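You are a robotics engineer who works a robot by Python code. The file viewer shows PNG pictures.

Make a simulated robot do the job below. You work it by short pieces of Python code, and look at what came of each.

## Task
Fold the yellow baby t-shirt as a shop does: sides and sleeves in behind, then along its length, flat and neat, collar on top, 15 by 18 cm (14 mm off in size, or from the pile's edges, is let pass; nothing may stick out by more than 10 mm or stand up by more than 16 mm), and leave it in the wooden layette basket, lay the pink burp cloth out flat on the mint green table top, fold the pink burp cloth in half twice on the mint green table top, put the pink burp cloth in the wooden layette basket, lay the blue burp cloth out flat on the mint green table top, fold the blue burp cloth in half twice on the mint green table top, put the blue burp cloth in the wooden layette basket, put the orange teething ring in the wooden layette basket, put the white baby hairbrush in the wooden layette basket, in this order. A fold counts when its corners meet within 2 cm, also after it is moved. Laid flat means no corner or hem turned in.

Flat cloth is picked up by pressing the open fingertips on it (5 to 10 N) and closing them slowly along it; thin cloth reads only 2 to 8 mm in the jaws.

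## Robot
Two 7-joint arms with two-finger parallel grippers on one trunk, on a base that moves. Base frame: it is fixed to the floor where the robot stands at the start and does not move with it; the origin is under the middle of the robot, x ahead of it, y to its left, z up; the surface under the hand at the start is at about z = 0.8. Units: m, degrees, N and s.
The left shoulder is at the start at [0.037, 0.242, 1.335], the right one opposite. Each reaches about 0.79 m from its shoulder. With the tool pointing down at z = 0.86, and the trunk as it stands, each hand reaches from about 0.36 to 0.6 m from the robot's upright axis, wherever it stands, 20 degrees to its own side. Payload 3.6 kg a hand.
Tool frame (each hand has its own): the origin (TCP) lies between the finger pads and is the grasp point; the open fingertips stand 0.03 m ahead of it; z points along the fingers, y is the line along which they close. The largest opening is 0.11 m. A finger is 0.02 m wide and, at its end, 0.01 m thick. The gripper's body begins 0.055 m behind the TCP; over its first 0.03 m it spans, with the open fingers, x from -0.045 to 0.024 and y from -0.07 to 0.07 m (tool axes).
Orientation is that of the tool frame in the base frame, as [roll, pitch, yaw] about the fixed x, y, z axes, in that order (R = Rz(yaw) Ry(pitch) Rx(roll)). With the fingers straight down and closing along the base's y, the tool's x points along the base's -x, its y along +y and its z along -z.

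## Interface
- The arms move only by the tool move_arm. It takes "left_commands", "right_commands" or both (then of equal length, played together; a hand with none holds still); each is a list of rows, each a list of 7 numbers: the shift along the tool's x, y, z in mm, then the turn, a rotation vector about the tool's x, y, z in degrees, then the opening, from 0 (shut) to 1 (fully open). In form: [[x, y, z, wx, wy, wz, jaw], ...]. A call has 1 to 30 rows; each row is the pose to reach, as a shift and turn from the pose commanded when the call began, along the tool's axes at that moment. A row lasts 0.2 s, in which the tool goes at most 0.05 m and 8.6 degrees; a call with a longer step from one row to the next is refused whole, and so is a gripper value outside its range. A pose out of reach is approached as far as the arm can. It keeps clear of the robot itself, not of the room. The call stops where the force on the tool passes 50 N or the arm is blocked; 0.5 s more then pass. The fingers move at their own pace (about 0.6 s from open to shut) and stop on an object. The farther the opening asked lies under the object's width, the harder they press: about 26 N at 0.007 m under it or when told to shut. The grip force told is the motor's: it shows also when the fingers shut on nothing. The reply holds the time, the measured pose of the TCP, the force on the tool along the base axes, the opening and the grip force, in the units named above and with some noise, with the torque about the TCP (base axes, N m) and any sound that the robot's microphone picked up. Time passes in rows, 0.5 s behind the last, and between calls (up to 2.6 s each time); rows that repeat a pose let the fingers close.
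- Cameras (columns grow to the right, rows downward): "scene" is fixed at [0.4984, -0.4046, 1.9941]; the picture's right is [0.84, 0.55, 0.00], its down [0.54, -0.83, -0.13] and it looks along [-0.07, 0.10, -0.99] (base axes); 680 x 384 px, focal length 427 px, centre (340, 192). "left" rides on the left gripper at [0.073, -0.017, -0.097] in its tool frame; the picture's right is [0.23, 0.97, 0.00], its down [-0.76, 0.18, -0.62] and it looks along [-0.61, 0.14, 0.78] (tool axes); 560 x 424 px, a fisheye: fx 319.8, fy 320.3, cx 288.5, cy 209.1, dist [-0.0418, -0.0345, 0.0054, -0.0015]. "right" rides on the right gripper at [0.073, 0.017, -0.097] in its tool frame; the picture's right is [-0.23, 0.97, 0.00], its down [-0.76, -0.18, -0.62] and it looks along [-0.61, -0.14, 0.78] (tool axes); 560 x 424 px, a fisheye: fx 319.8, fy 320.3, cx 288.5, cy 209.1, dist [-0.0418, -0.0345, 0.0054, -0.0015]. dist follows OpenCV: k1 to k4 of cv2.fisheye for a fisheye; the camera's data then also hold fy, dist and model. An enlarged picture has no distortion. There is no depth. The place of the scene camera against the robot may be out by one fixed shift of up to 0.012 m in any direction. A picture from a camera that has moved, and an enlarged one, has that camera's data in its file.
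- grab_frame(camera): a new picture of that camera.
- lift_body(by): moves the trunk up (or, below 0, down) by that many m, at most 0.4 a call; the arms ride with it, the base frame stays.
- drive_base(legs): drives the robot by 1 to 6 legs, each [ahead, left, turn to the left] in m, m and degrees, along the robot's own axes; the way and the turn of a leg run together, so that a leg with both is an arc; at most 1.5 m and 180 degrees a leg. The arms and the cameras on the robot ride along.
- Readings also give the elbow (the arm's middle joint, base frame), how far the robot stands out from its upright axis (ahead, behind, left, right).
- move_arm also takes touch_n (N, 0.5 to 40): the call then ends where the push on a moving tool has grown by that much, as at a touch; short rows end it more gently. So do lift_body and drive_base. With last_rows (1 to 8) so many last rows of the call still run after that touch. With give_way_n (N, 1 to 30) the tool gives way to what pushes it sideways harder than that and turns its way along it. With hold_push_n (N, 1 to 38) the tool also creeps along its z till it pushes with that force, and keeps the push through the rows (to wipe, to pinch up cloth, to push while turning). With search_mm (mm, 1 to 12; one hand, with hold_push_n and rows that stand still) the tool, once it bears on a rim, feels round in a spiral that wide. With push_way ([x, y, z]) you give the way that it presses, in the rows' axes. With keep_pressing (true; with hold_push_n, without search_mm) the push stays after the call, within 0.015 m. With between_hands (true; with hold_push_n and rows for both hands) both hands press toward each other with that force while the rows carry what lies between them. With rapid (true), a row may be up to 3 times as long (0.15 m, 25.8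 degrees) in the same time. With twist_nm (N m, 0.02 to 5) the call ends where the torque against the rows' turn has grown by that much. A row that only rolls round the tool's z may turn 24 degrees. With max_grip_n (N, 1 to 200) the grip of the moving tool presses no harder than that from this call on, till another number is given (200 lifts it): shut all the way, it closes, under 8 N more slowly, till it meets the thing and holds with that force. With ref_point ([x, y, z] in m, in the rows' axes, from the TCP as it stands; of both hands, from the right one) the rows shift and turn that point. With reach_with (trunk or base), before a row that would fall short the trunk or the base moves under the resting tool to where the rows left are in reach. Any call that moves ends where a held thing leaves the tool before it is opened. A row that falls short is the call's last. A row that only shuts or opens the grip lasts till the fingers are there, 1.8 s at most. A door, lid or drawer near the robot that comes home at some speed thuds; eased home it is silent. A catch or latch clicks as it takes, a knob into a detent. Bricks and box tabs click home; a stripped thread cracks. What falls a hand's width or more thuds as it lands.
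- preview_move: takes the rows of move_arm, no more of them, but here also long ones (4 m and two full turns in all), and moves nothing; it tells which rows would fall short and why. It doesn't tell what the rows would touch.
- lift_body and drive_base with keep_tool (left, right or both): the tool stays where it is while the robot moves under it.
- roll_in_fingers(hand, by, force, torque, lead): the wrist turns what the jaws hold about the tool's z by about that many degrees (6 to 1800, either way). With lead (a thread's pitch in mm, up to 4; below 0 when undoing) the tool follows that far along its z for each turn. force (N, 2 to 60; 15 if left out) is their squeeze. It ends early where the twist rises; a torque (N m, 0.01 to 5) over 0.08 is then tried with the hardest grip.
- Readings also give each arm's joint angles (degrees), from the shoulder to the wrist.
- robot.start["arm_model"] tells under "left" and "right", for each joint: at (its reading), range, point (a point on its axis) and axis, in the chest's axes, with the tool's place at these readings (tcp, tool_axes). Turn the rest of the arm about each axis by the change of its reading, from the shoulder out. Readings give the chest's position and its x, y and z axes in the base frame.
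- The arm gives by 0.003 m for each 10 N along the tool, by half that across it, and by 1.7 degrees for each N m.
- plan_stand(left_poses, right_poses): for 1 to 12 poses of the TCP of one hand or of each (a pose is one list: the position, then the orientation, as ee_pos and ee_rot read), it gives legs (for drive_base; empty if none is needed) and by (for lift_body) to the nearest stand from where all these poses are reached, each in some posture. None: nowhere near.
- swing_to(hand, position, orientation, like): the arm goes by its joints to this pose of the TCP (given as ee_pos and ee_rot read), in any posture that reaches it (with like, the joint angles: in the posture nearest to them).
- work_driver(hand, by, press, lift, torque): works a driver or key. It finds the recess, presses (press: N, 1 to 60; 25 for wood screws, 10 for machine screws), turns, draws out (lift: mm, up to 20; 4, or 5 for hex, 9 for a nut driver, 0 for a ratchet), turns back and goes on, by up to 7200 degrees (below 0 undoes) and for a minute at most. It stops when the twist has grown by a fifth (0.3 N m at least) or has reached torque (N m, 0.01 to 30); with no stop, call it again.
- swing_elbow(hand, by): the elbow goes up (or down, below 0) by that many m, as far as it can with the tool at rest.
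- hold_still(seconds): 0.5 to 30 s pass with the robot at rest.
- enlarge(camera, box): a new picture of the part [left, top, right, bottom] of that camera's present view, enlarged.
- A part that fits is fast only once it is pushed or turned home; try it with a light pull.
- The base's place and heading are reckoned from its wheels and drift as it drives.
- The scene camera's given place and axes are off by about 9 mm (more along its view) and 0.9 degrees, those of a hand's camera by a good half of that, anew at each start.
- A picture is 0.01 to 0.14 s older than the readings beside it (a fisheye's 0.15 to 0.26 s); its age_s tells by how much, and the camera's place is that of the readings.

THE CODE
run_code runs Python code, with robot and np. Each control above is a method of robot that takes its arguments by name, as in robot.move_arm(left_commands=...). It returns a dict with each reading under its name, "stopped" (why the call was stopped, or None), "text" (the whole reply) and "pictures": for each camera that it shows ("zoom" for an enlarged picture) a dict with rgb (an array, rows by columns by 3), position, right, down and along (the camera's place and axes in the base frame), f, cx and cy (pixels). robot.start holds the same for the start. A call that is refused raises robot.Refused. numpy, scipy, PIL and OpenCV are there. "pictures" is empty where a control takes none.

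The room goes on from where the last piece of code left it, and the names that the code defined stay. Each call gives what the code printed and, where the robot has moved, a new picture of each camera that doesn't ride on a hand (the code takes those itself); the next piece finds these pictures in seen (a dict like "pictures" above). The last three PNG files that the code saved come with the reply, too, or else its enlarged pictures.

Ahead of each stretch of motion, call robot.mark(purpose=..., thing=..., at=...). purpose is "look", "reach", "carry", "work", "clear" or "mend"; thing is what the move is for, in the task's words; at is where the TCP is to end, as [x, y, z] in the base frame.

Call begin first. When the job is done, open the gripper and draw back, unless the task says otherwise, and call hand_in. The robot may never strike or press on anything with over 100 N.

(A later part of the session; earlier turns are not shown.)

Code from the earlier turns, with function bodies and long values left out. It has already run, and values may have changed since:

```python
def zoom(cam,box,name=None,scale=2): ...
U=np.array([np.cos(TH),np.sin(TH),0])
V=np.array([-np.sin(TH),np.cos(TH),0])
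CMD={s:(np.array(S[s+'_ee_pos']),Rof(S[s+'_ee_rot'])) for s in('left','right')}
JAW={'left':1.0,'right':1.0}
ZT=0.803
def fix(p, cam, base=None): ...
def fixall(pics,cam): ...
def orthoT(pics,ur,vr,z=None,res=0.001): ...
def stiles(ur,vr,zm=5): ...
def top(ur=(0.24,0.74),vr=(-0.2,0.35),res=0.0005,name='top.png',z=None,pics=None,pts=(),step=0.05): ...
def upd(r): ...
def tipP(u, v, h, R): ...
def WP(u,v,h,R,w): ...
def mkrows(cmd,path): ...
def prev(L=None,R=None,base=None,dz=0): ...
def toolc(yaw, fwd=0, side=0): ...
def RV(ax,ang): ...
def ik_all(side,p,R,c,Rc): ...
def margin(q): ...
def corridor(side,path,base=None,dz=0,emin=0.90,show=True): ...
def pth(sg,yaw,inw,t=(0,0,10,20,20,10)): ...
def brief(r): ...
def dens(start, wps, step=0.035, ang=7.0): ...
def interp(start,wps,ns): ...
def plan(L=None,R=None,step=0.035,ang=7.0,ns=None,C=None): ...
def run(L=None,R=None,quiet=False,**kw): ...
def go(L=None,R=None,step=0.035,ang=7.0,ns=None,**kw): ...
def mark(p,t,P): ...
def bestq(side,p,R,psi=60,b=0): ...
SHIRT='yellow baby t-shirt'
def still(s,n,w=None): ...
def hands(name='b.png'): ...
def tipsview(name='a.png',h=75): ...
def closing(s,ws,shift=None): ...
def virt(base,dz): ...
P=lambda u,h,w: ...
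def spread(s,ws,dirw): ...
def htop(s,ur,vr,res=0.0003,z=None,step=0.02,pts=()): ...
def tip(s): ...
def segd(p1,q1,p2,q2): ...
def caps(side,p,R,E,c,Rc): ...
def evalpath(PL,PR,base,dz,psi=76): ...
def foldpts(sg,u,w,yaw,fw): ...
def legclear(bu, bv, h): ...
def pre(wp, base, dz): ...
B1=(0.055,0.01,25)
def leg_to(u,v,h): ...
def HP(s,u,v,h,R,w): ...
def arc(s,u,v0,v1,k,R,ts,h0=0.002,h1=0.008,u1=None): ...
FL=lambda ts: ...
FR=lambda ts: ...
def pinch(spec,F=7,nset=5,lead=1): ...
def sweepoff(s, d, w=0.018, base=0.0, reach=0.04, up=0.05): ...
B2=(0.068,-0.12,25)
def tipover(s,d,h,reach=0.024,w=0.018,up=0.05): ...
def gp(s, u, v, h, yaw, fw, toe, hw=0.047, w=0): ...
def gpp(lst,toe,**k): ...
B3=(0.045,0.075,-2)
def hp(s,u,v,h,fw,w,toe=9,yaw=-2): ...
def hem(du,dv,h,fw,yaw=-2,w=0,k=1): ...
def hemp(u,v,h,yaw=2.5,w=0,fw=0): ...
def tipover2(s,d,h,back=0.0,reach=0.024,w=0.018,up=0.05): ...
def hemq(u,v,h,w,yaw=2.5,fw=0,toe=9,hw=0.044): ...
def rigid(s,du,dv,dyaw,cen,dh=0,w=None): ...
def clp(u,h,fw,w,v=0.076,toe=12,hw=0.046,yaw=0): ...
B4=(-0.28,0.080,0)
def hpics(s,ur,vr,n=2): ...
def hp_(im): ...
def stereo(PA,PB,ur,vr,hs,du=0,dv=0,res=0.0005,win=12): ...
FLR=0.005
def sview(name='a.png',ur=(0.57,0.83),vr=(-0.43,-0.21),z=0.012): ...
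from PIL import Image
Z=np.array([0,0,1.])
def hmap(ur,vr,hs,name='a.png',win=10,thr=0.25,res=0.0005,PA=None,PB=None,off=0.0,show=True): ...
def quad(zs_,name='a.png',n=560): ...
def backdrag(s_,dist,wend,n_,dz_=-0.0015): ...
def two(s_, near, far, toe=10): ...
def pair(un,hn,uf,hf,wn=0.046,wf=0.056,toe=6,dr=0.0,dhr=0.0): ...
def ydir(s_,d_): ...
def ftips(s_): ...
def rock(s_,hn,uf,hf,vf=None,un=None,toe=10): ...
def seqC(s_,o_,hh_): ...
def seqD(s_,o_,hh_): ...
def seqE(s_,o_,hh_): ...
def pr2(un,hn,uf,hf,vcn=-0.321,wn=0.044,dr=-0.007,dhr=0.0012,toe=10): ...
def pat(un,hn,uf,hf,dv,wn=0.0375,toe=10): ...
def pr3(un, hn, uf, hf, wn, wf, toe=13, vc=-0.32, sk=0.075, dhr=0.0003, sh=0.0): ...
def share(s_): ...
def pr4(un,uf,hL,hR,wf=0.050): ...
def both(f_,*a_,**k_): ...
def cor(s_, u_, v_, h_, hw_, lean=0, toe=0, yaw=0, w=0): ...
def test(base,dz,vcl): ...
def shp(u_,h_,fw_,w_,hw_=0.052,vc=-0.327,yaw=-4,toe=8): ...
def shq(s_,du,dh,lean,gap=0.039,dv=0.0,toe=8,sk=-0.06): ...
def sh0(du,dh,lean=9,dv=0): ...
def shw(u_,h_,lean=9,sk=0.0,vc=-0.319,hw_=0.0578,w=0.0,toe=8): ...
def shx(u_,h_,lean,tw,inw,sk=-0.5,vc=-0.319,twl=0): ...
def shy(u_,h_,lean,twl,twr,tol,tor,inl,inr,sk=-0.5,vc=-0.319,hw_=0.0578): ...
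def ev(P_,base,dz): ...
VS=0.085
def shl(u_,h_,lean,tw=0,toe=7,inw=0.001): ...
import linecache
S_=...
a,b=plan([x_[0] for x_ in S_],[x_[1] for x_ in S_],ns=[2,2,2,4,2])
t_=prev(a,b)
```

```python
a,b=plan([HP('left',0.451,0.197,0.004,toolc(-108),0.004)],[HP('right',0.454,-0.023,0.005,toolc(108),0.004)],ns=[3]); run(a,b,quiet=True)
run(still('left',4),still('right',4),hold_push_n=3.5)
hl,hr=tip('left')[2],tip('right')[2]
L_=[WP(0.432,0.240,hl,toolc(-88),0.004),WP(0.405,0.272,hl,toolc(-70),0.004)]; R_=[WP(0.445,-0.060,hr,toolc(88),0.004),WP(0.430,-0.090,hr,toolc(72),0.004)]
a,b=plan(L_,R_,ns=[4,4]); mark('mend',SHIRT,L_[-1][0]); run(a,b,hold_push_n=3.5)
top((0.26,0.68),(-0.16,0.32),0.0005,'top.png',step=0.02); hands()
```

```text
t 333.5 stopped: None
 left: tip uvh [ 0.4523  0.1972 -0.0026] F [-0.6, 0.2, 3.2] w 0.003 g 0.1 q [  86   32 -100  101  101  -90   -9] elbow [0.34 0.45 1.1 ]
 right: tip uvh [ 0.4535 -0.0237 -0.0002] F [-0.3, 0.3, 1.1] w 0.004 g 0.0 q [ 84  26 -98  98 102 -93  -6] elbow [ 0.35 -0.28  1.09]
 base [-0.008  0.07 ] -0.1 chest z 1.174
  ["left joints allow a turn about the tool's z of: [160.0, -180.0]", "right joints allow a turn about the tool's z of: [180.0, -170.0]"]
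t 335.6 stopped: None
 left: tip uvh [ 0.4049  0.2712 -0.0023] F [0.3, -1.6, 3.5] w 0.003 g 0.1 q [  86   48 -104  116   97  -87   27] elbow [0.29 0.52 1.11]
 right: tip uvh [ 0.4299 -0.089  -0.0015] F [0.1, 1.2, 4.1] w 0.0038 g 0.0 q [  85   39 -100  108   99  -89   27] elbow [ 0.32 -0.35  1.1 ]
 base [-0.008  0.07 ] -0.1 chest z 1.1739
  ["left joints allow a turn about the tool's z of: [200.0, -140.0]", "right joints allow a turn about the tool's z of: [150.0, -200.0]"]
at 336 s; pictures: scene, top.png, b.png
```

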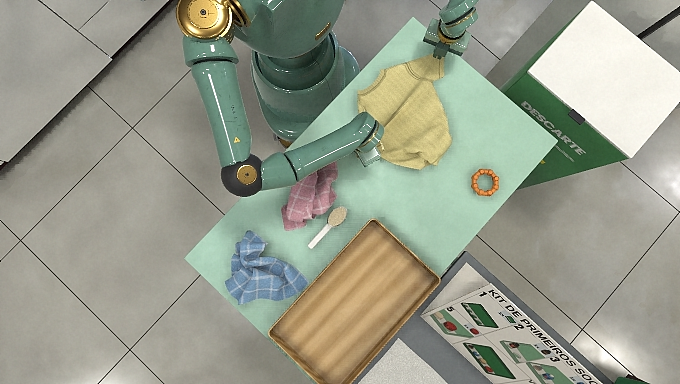

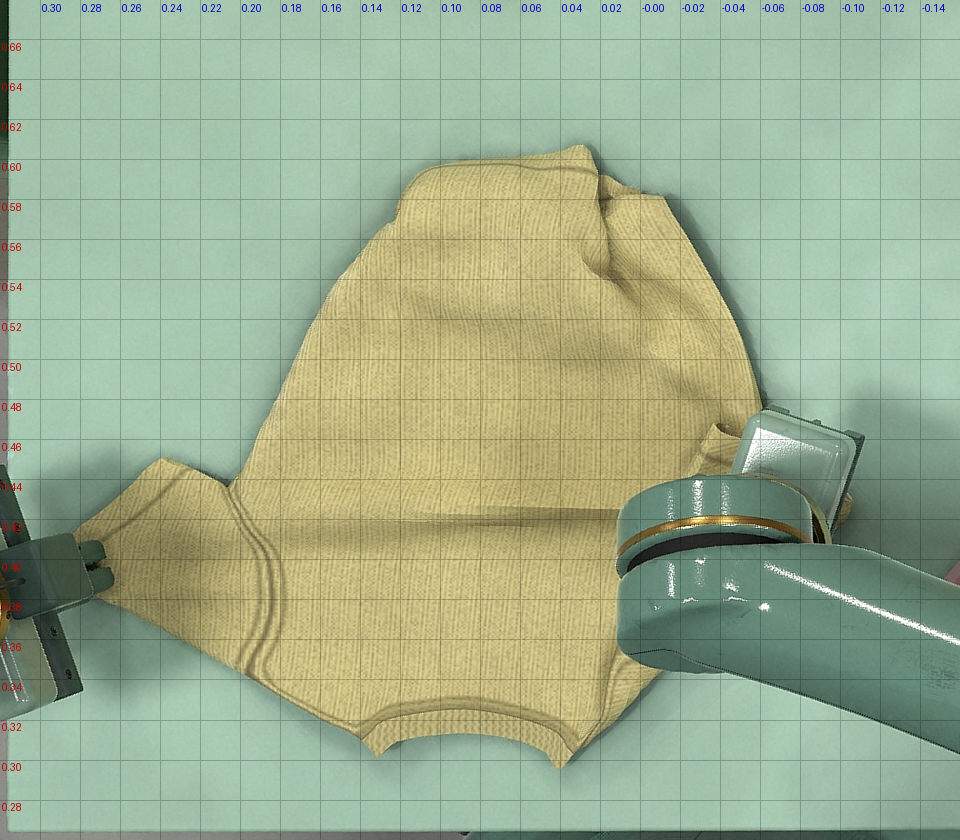

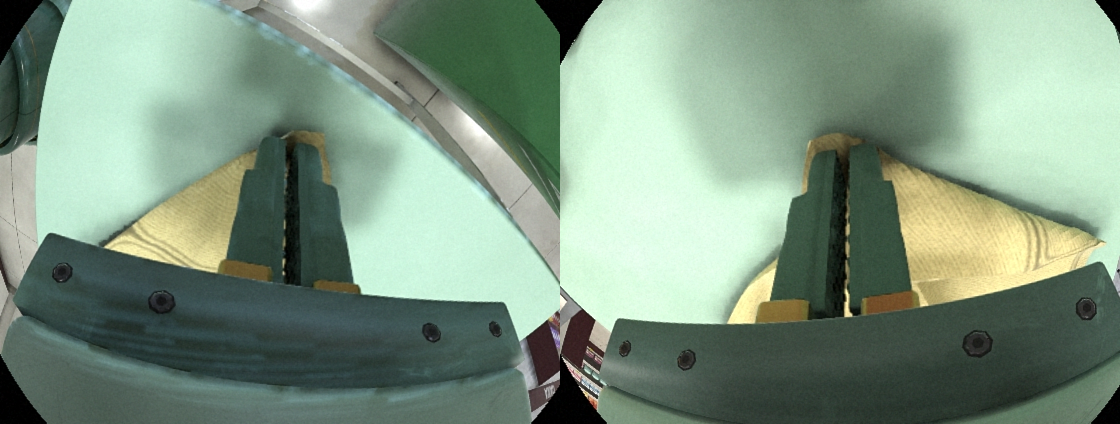

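```python
L_=[(CMD['left'][0]+0.03*Z,CMD['left'][1],JAW['left']),HP('left',0.365,0.205,0.055,toolc(-115),0.032)]
R_=[(CMD['right'][0]+0.03*Z,CMD['right'][1],JAW['right']),HP('right',0.375,-0.02,0.06,toolc(150),0.032)]
a,b=plan(L_,R_,ang=8); t_=prev(a,b); print(len(a),t_,evalpath(a,b,None,0))
mark('mend',SHIRT,L_[-1][0])
if t_.startswith('every'):
    run(a,b); top((0.26,0.68),(-0.16,0.32),0.0005,'top.png',step=0.02)
    Image.fromarray(np.hstack([htop('left',(0.28,0.48),(0.12,0.30),z=ZT-0.001),htop('right',(0.28,0.48),(-0.12,0.06),z=ZT+0.002)])).save('a.png'); hands()
```

```text
11 every row is in reach (19, np.float64(0.074), 111, np.float64(0.137))
t 338.4 stopped: None
 left: tip uvh [0.3652 0.2056 0.0489] F [0.1, -0.2, -0.3] w 0.032 g 0.2 q [  91   39 -101  125  104  -96    2] elbow [0.33 0.49 1.13]
 right: tip uvh [ 0.3758 -0.0204  0.0546] F [-0.3, -0.2, 0.3] w 0.0325 g 0.0 q [  88   30  -96  119  108 -102  -29] elbow [ 0.35 -0.31  1.11]
 base [-0.008  0.07 ] -0.1 chest z 1.1739
  ["left joints allow a turn about the tool's z of: [180.0, -170.0]", "right joints allow a turn about the tool's z of: [210.0, -150.0]"]
at 338 s; pictures: scene, top.png, a.png, b.png
```

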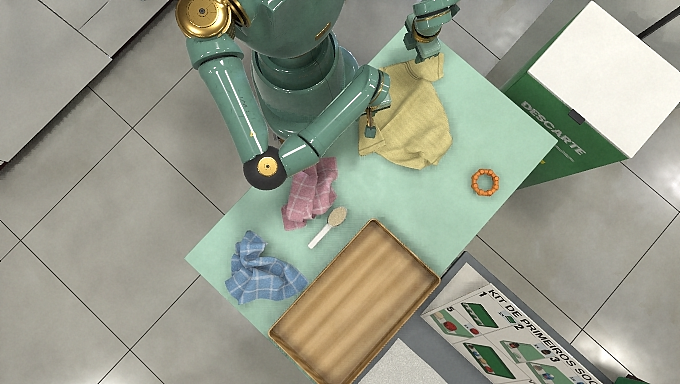

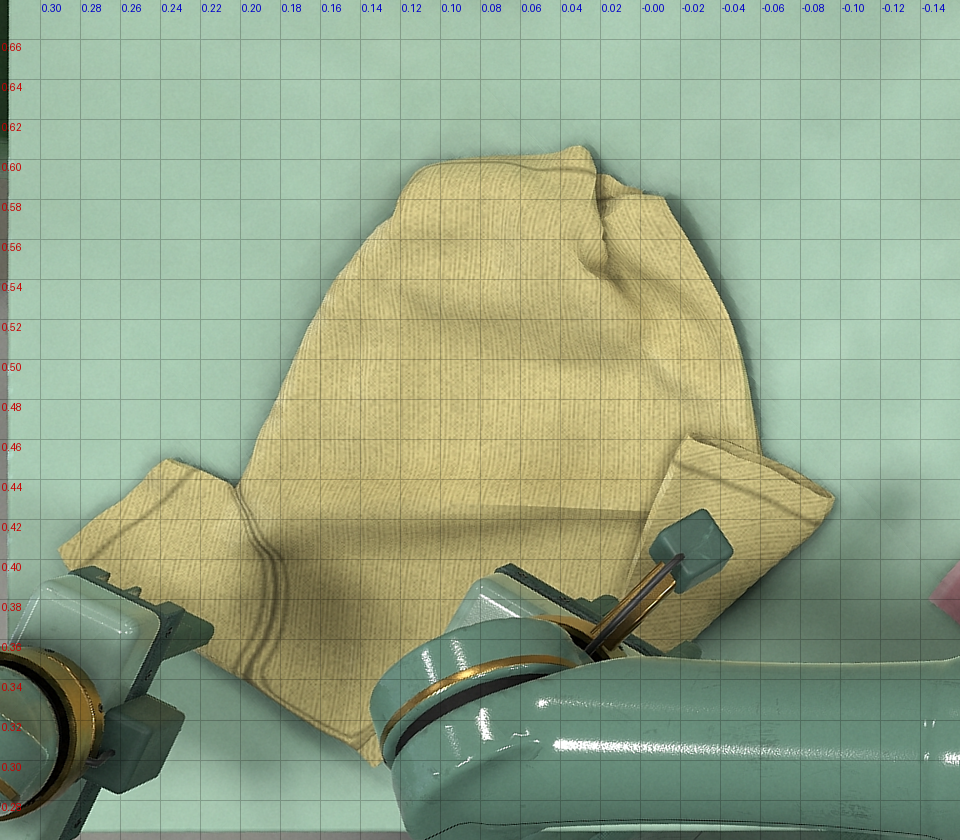

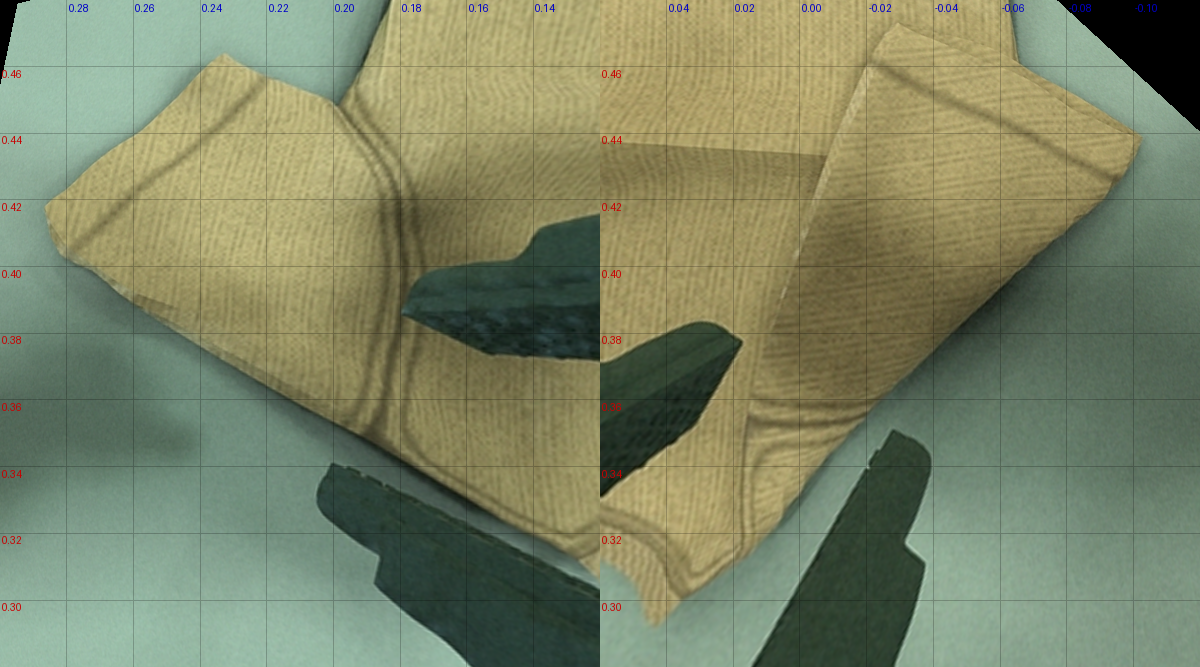

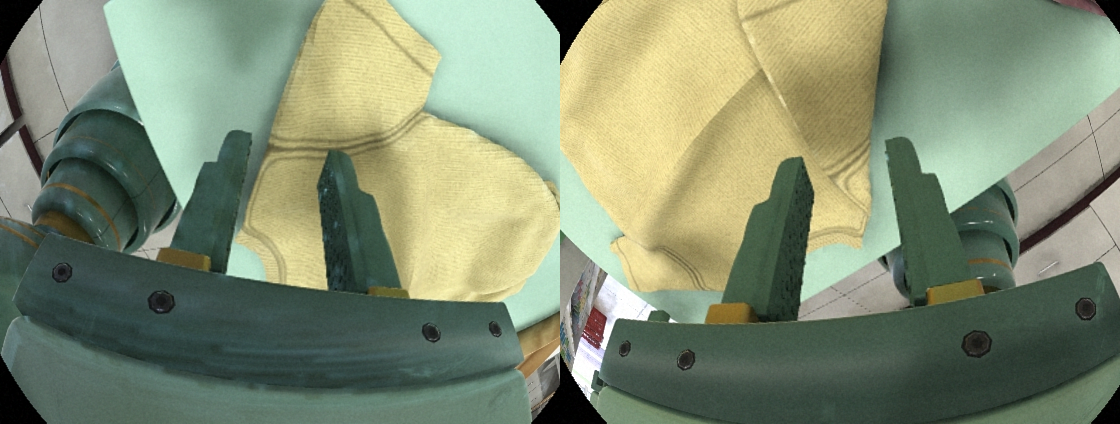

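```python
dL_=0.89*U-0.45*V; dR_=-(0.17*U+0.98*V)
gL_=lambda h_: HP('left',0.363,0.185,h_,toolc(-117),0.028)
gR_=lambda h_: two('right',(0.3605,-0.012,h_),(0.3665,0.021,h_+0.0024),0)
a,b=plan([gL_(0.02),gL_(0.005)],[gR_(0.022),gR_(0.0055)],ns=[3,2]); print(prev(a,b))
mark('mend',SHIRT,a[-1][0]); run(a,b,quiet=True); z0=tipsview(h=90)
pinch({'left':dL_,'right':dR_},F=6,nset=4); z1=tipsview(h=90)
Image.fromarray(np.vstack([np.hstack([z_['rgb'] for z_ in zz_]) for zz_ in(z0,z1)])).save('a.png')
```

```text
every row is in reach
t 347.5 stopped: None
 left: tip uvh [ 0.3728  0.1795 -0.003 ] F [-0.4, 0.7, 5.5] w 0.0044 g 8.3 q [  84   33 -102  117   97  -93   -2] elbow [0.33 0.46 1.09]
 right: tip uvh [ 0.3599 -0.0078 -0.001 ] F [0.3, -0.1, 6.7] w 0.0028 g 6.1 q [ 77  31 -96 119  93 -96 -51] elbow [ 0.33 -0.31  1.06]
 base [-0.008  0.07 ] -0.1 chest z 1.174
  ["left joints allow a turn about the tool's z of: [170.0, -170.0]", "right joints allow a turn about the tool's z of: [220.0, -120.0]"]
at 347 s; pictures: scene, a.png
```

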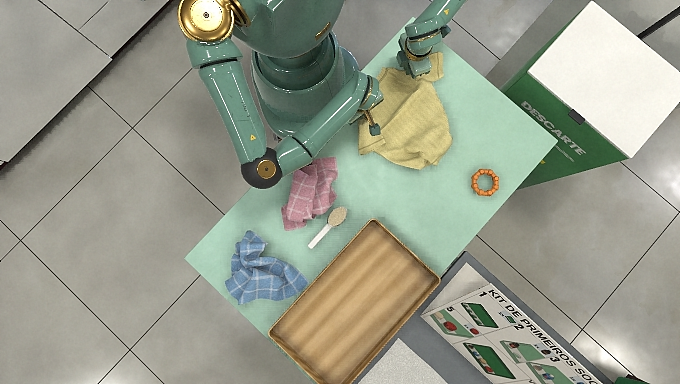

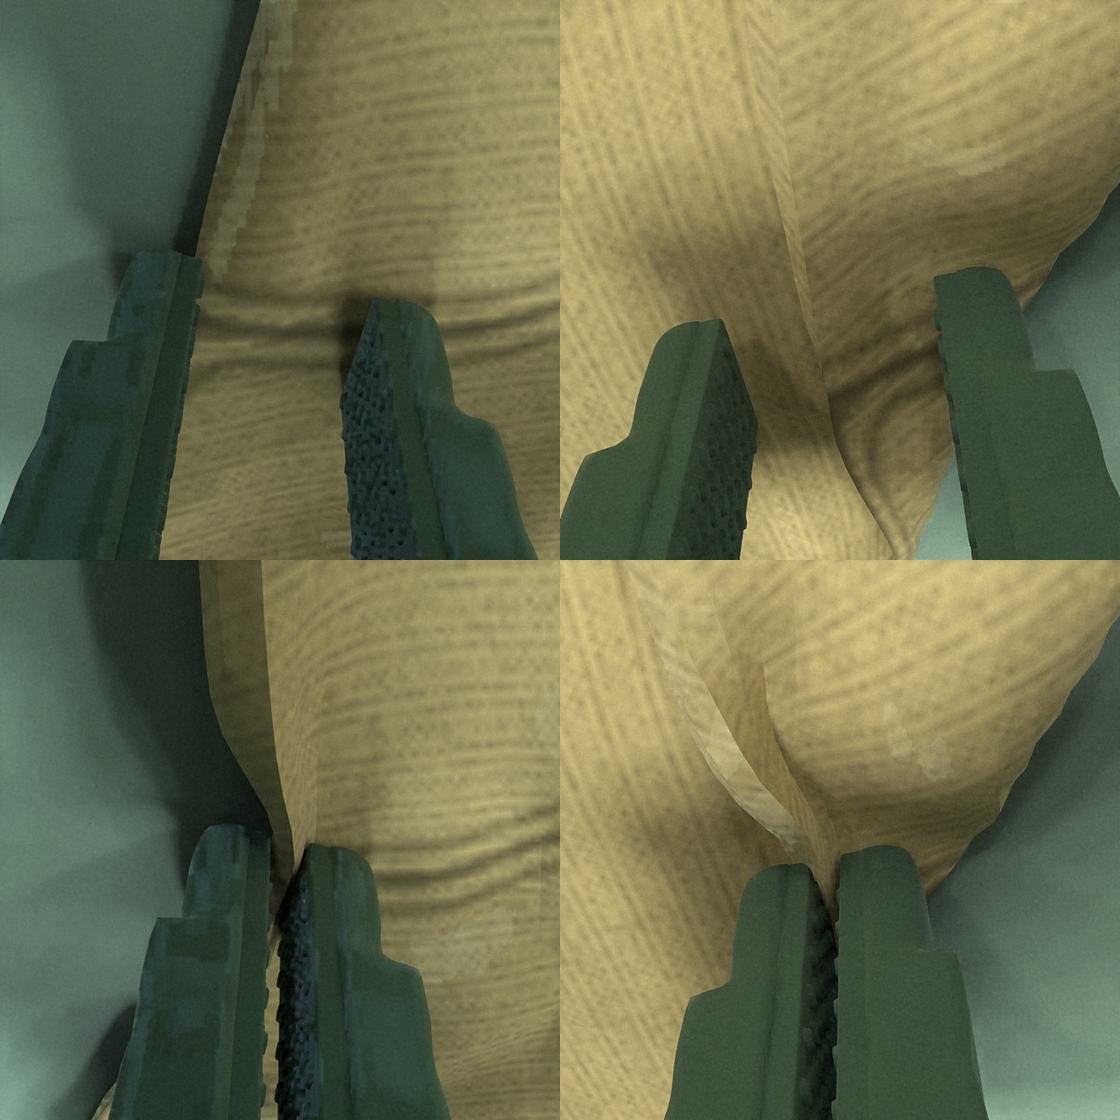

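```python
VS=0.080
def wide(u_,h_,lean,tw,toe,hw_=0.104): return shy(u_,h_-FLR,lean,tw,tw,toe,toe,0,0,sk=0,vc=VS,hw_=hw_)
S_=[[HP('left',0.372,0.181,0.035,toolc(-115),0),HP('right',0.362,-0.015,0.035,toolc(150),0)],wide(0.42,0.11,5,15,6),wide(0.55,0.25,15,5,12),wide(0.625,0.35,24,0,14)]
a,b=plan([x_[0] for x_ in S_],[x_[1] for x_ in S_],step=0.035,ang=8); t_=prev(a,b); print(len(a),t_,evalpath(a,b,None,0))
mark('mend',SHIRT,S_[-1][0][0])
if t_.startswith('every'):
    run(a,b); zoom('scene',[390,50,570,200],'a.png',scale=1.6); hands('b.png')
```

```text
19 every row is in reach (24, np.float64(0.048), 75, np.float64(0.128))
!!  right off by 0.0041
t 352.1 stopped: None
 left: tip uvh [0.6264 0.1834 0.3418] F [0.2, -0.4, -0.7] w 0.0041 g 7.5 q [ 113   28  -80   77  120 -100  -12] elbow [0.35 0.43 1.25]
 right: tip uvh [ 0.6276 -0.0248  0.3433] F [-1.3, 0.5, 1.3] w 0.0028 g 6.2 q [ 112   24  -79   75  119 -101  -10] elbow [ 0.35 -0.28  1.24]
 base [-0.008  0.07 ] -0.1 chest z 1.1737
  ["left joints allow a turn about the tool's z of: [170.0, -220.0]", "right joints allow a turn about the tool's z of: [210.0, -170.0]"]
at 353 s; pictures: scene, a.png, b.png
```

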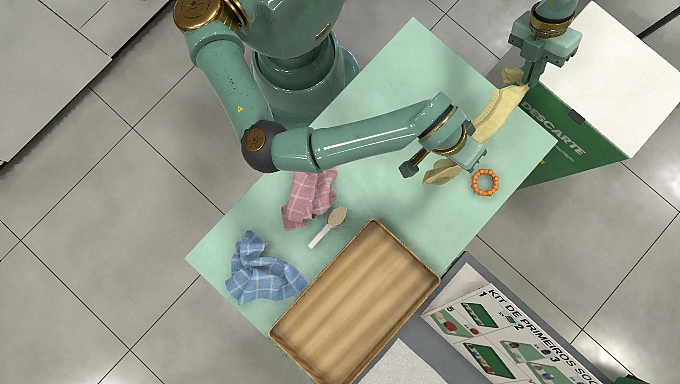

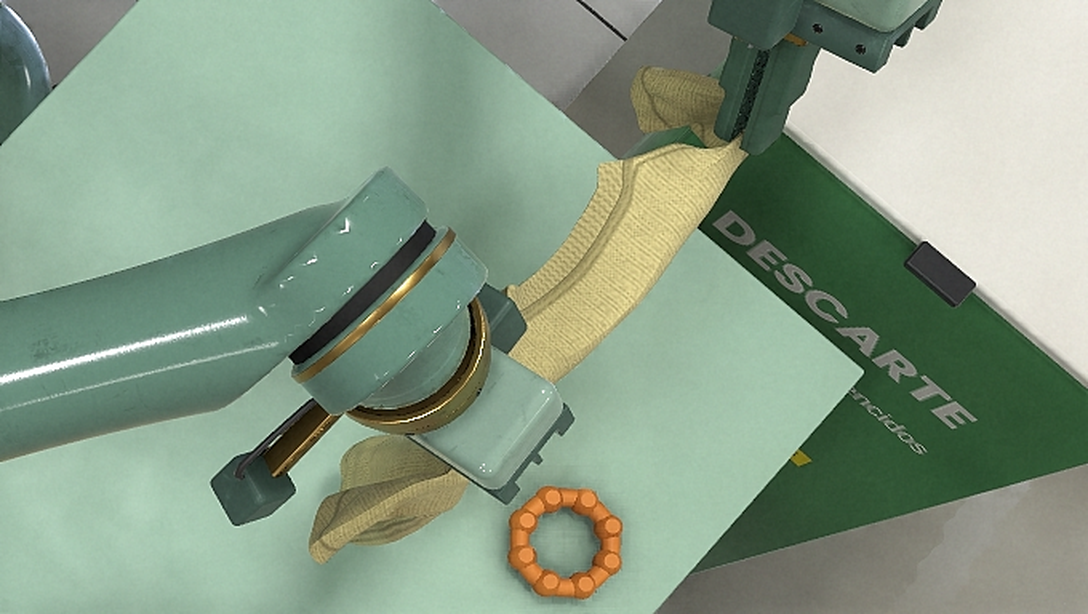

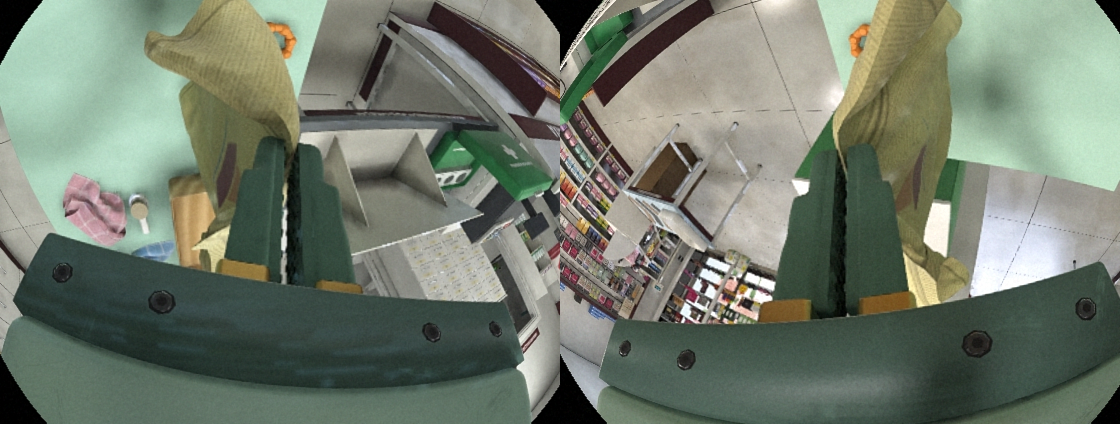

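```python
S_=[wide(0.636,0.305,22,20,12),wide(0.605,0.262,20,25,12),wide(0.49,0.145,12,25,10),wide(0.41,0.06,6,25,5),wide(0.374,0.022,3,25,2)]
a,b=plan([x_[0] for x_ in S_],[x_[1] for x_ in S_],step=0.027,ang=8); t_=prev(a,b); print(len(a),t_,evalpath(a,b,None,0))
mark('mend',SHIRT,S_[-1][0][0])
if t_.startswith('every'):
    run(a,b); top((0.26,0.72),(-0.16,0.32),0.0005,'top.png',step=0.02); hands('b.png')
```

```text
18 every row is in reach (22, np.float64(0.08), 73, np.float64(0.134))
t 357.7 stopped: None
 left: tip uvh [0.3748 0.1849 0.016 ] F [0.4, -0.1, -0.2] w 0.004 g 7.4 q [ 83  37 -99 122  94 -94   1] elbow [0.32 0.47 1.09]
 right: tip uvh [ 0.3731 -0.0244  0.019 ] F [-0.4, 0.0, 0.7] w 0.0028 g 5.4 q [ 83  32 -98 120  96 -96   4] elbow [ 0.33 -0.32  1.09]
 base [-0.008  0.07 ] -0.1 chest z 1.1737
  ["left joints allow a turn about the tool's z of: [170.0, -170.0]", "right joints allow a turn about the tool's z of: [170.0, -180.0]"]
at 358 s; pictures: scene, top.png, b.png
```

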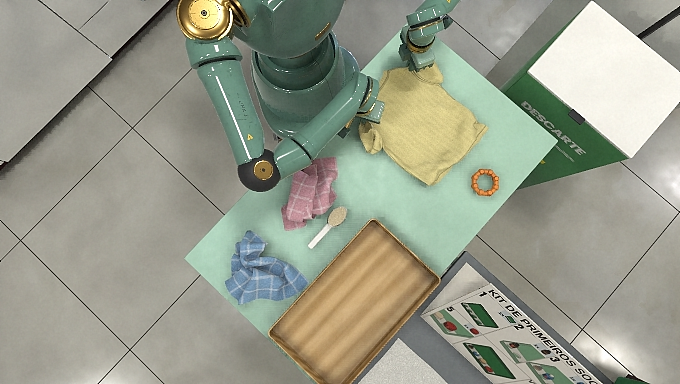

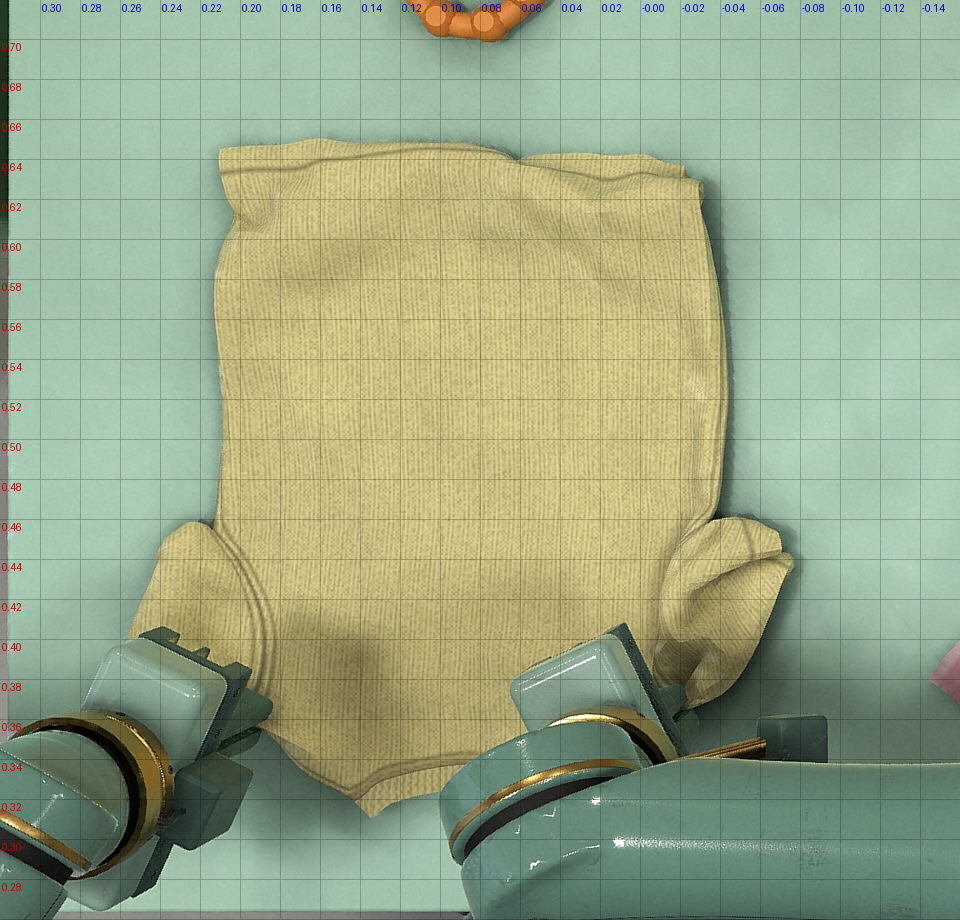

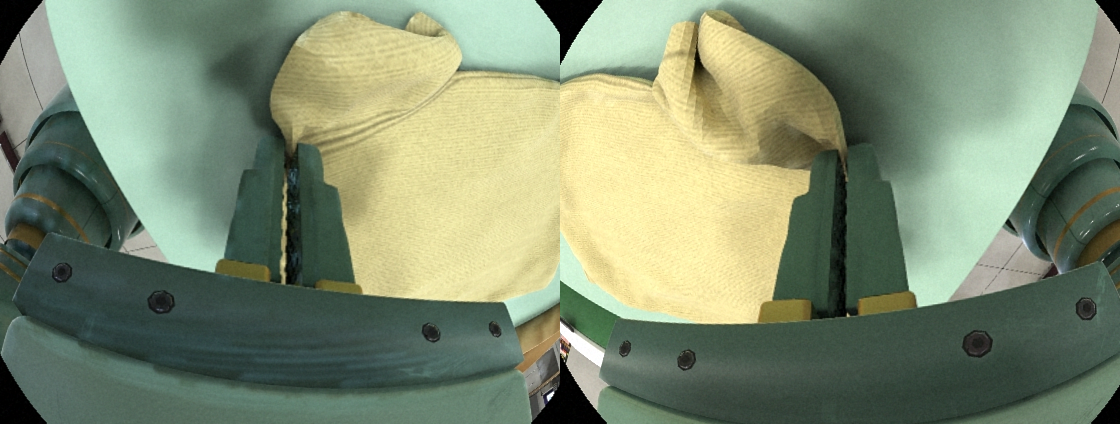

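```python
S_=[wide(0.41,0.07,4,35,8),wide(0.475,0.135,8,62,14,0.101)]
a,b=plan([x_[0] for x_ in S_],[x_[1] for x_ in S_],step=0.035,ang=8); t_=prev(a,b); print(len(a),t_,evalpath(a,b,None,0))
if t_.startswith('every'):
    run(a,b); top((0.26,0.72),(-0.16,0.32),0.0007,'top.png',step=0.02); hands('b.png')
```

```text
6 every row is in reach (23, np.float64(0.086), 110, np.float64(0.148))
t 359.7 stopped: None
 left: tip uvh [0.4758 0.181  0.1305] F [0.1, -0.6, -0.6] w 0.004 g 7.1 q [ 90  41 -83 112 109 -93 -55] elbow [0.32 0.49 1.13]
 right: tip uvh [ 0.4751 -0.0207  0.1315] F [-0.6, 0.1, 1.4] w 0.0026 g 5.5 q [ 89  37 -82 110 108 -94 -52] elbow [ 0.33 -0.34  1.13]
 base [-0.008  0.07 ] -0.1 chest z 1.1737
  ["left joints allow a turn about the tool's z of: [120.0, -250.0]", "right joints allow a turn about the tool's z of: [230.0, -120.0]"]
at 362 s; pictures: scene, top.png, b.png
```

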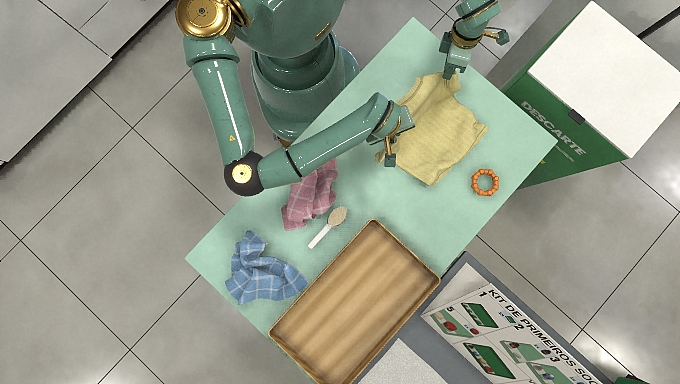

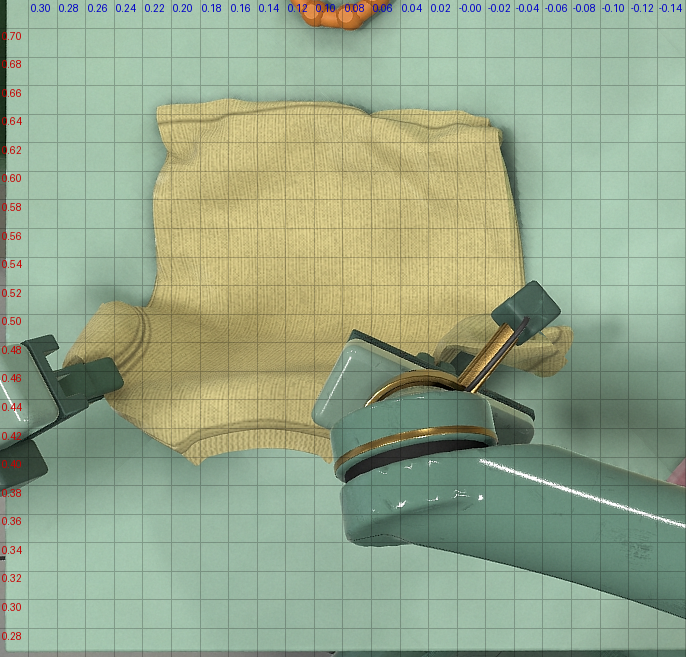

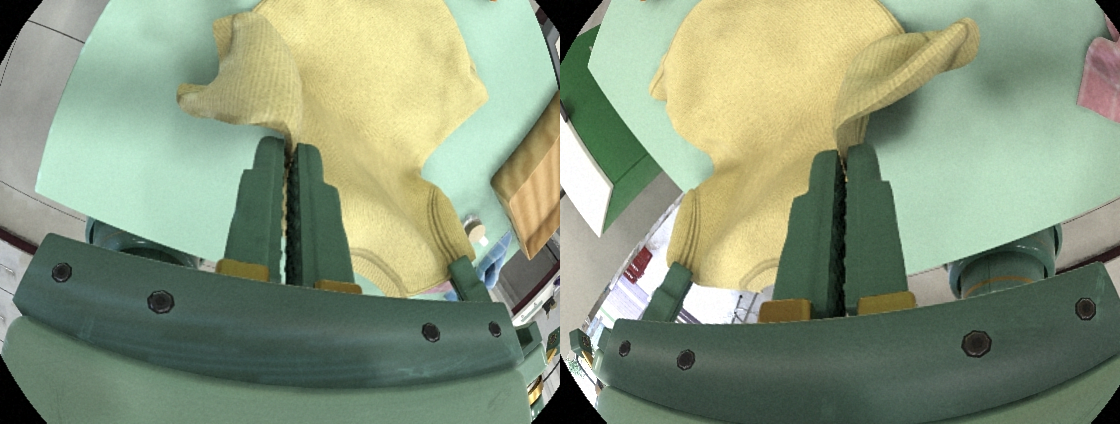

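```python
S_=[wide(0.41,0.115,12,45,26,0.102),wide(0.378,0.085,14,38,28,0.103),wide(0.368,0.045,12,32,22,0.104),wide(0.366,0.016,6,27,10,0.105)]
a,b=plan([x_[0] for x_ in S_],[x_[1] for x_ in S_],step=0.025,ang=8); t_=prev(a,b); print(len(a),t_,evalpath(a,b,None,0))
if t_.startswith('every'):
    run(a,b); top((0.26,0.72),(-0.16,0.32),0.0005,'top.png',step=0.02); hands('b.png')
```

```text
9 every row is in reach (8, np.float64(0.108), 117, np.float64(0.128))
t 364.0 stopped: None
 left: tip uvh [0.3658 0.1847 0.0108] F [0.5, -0.5, -0.4] w 0.0038 g 7.1 q [ 73  44 -91 127  84 -90  -6] elbow [0.29 0.5  1.06]
 right: tip uvh [ 0.3664 -0.0255  0.0125] F [-0.5, -0.3, 1.0] w 0.0026 g 6.0 q [ 72  39 -90 125  86 -93  -3] elbow [ 0.3  -0.35  1.05]
 base [-0.008  0.07 ] -0.1 chest z 1.1747
  ["left joints allow a turn about the tool's z of: [170.0, -170.0]", "right joints allow a turn about the tool's z of: [170.0, -170.0]"]
at 365 s; pictures: scene, top.png, b.png
```

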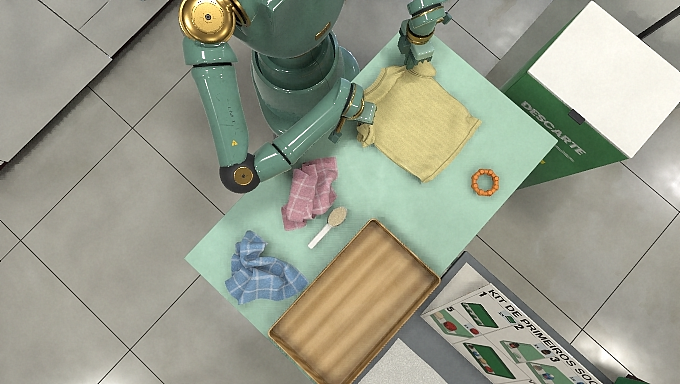

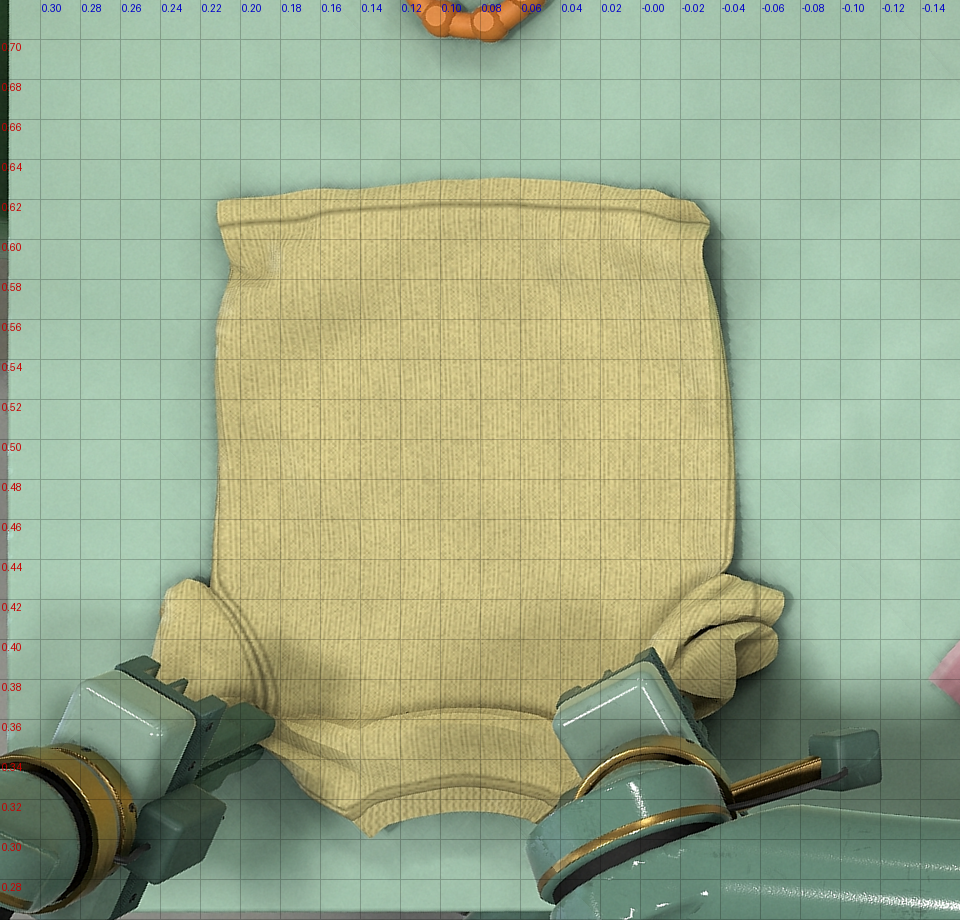

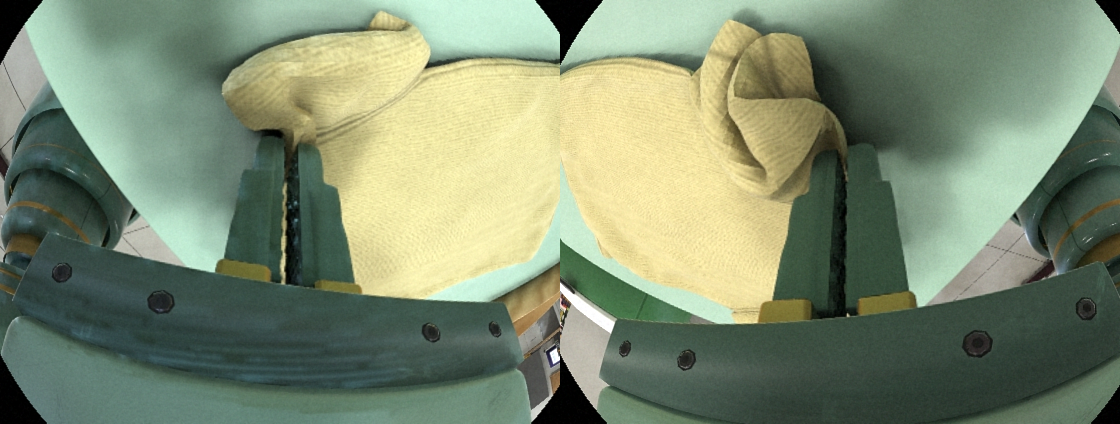

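```python
S_=[wide(0.385,0.06,6,27,12,0.104),wide(0.415,0.125,8,35,18,0.104),wide(0.408,0.095,8,35,18,0.102),wide(0.392,0.066,8,28,18,0.080),wide(0.375,0.038,6,18,16,0.058),wide(0.364,0.016,4,10,15,0.046)]
a,b=plan([x_[0] for x_ in S_],[x_[1] for x_ in S_],ns=[2,2,2,3,3,2]); t_=prev(a,b); print(len(a),t_,evalpath(a,b,None,0))
if t_.startswith('every'):
    run(a,b); top((0.26,0.72),(-0.16,0.32),0.0007,'top.png',step=0.02); hands('b.png')
```

```text
14 every row is in reach (17, np.float64(0.035), 120, np.float64(0.116))
t 368.4 stopped: None
 left: tip uvh [0.3641 0.1253 0.0114] F [0.5, -0.1, -0.1] w 0.0038 g 6.8 q [ 71  36 -90 122  85 -87  13] elbow [0.31 0.47 1.05]
 right: tip uvh [0.3637 0.0342 0.0123] F [-0.9, -0.1, 1.7] w 0.0026 g 5.8 q [ 70  31 -88 120  85 -90  15] elbow [ 0.31 -0.31  1.04]
 base [-0.008  0.07 ] -0.1 chest z 1.1747
  ["left joints allow a turn about the tool's z of: [180.0, -160.0]", "right joints allow a turn about the tool's z of: [150.0, -190.0]"]
at 368 s; pictures: scene, top.png, b.png
```

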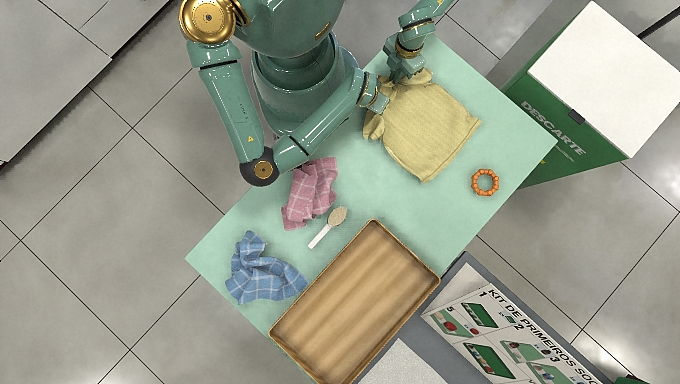

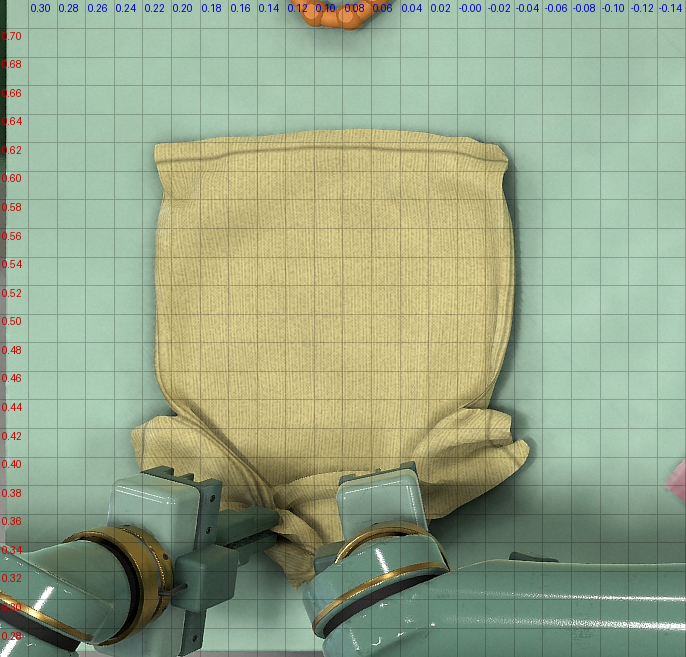

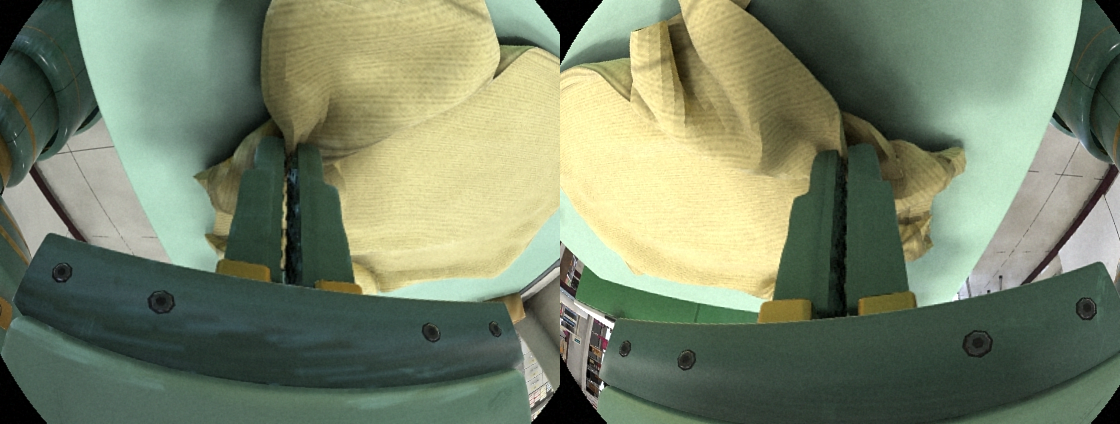

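```python
op_=lambda x_,w_:[y_[:2]+(w_/0.11,) for y_ in x_]
S_=[op_(wide(0.358,0.016,4,10,15,0.046),0.026),op_(wide(0.348,0.06,2,8,12,0.05),0.026),
    [HP('left',0.39,0.215,0.065,toolc(-95),0.004),HP('right',0.40,-0.035,0.065,toolc(100),0.004)]]
a,b=plan([x_[0] for x_ in S_],[x_[1] for x_ in S_],ns=[2,2,4]); t_=prev(a,b); print(len(a),t_)
mark('mend',SHIRT,S_[-1][0][0])
if t_.startswith('every'):
    run(a,b); top((0.26,0.68),(-0.12,0.30),0.0005,'top.png',step=0.02)
    Image.fromarray(np.hstack([htop('left',(0.31,0.48),(0.12,0.28),z=ZT+0.002),htop('right',(0.31,0.48),(-0.09,0.07),z=ZT+0.002)])).save('a.png'); hands()
```

```text
8 every row is in reach
t 370.9 stopped: None
 left: tip uvh [0.3907 0.2156 0.061 ] F [-0.3, -0.4, -0.4] w 0.0034 g 0.1 q [  87   41  -93  121  108 -103   17] elbow [0.32 0.49 1.12]
 right: tip uvh [ 0.3997 -0.0348  0.0614] F [-0.4, 0.0, 0.3] w 0.0044 g 0.2 q [  86   33  -92  116  109 -105   16] elbow [ 0.34 -0.32  1.11]
 base [-0.008  0.07 ] -0.1 chest z 1.1747
  ["left joints allow a turn about the tool's z of: [200.0, -160.0]", "right joints allow a turn about the tool's z of: [160.0, -210.0]"]
at 371 s; pictures: scene, top.png, a.png, b.png
```

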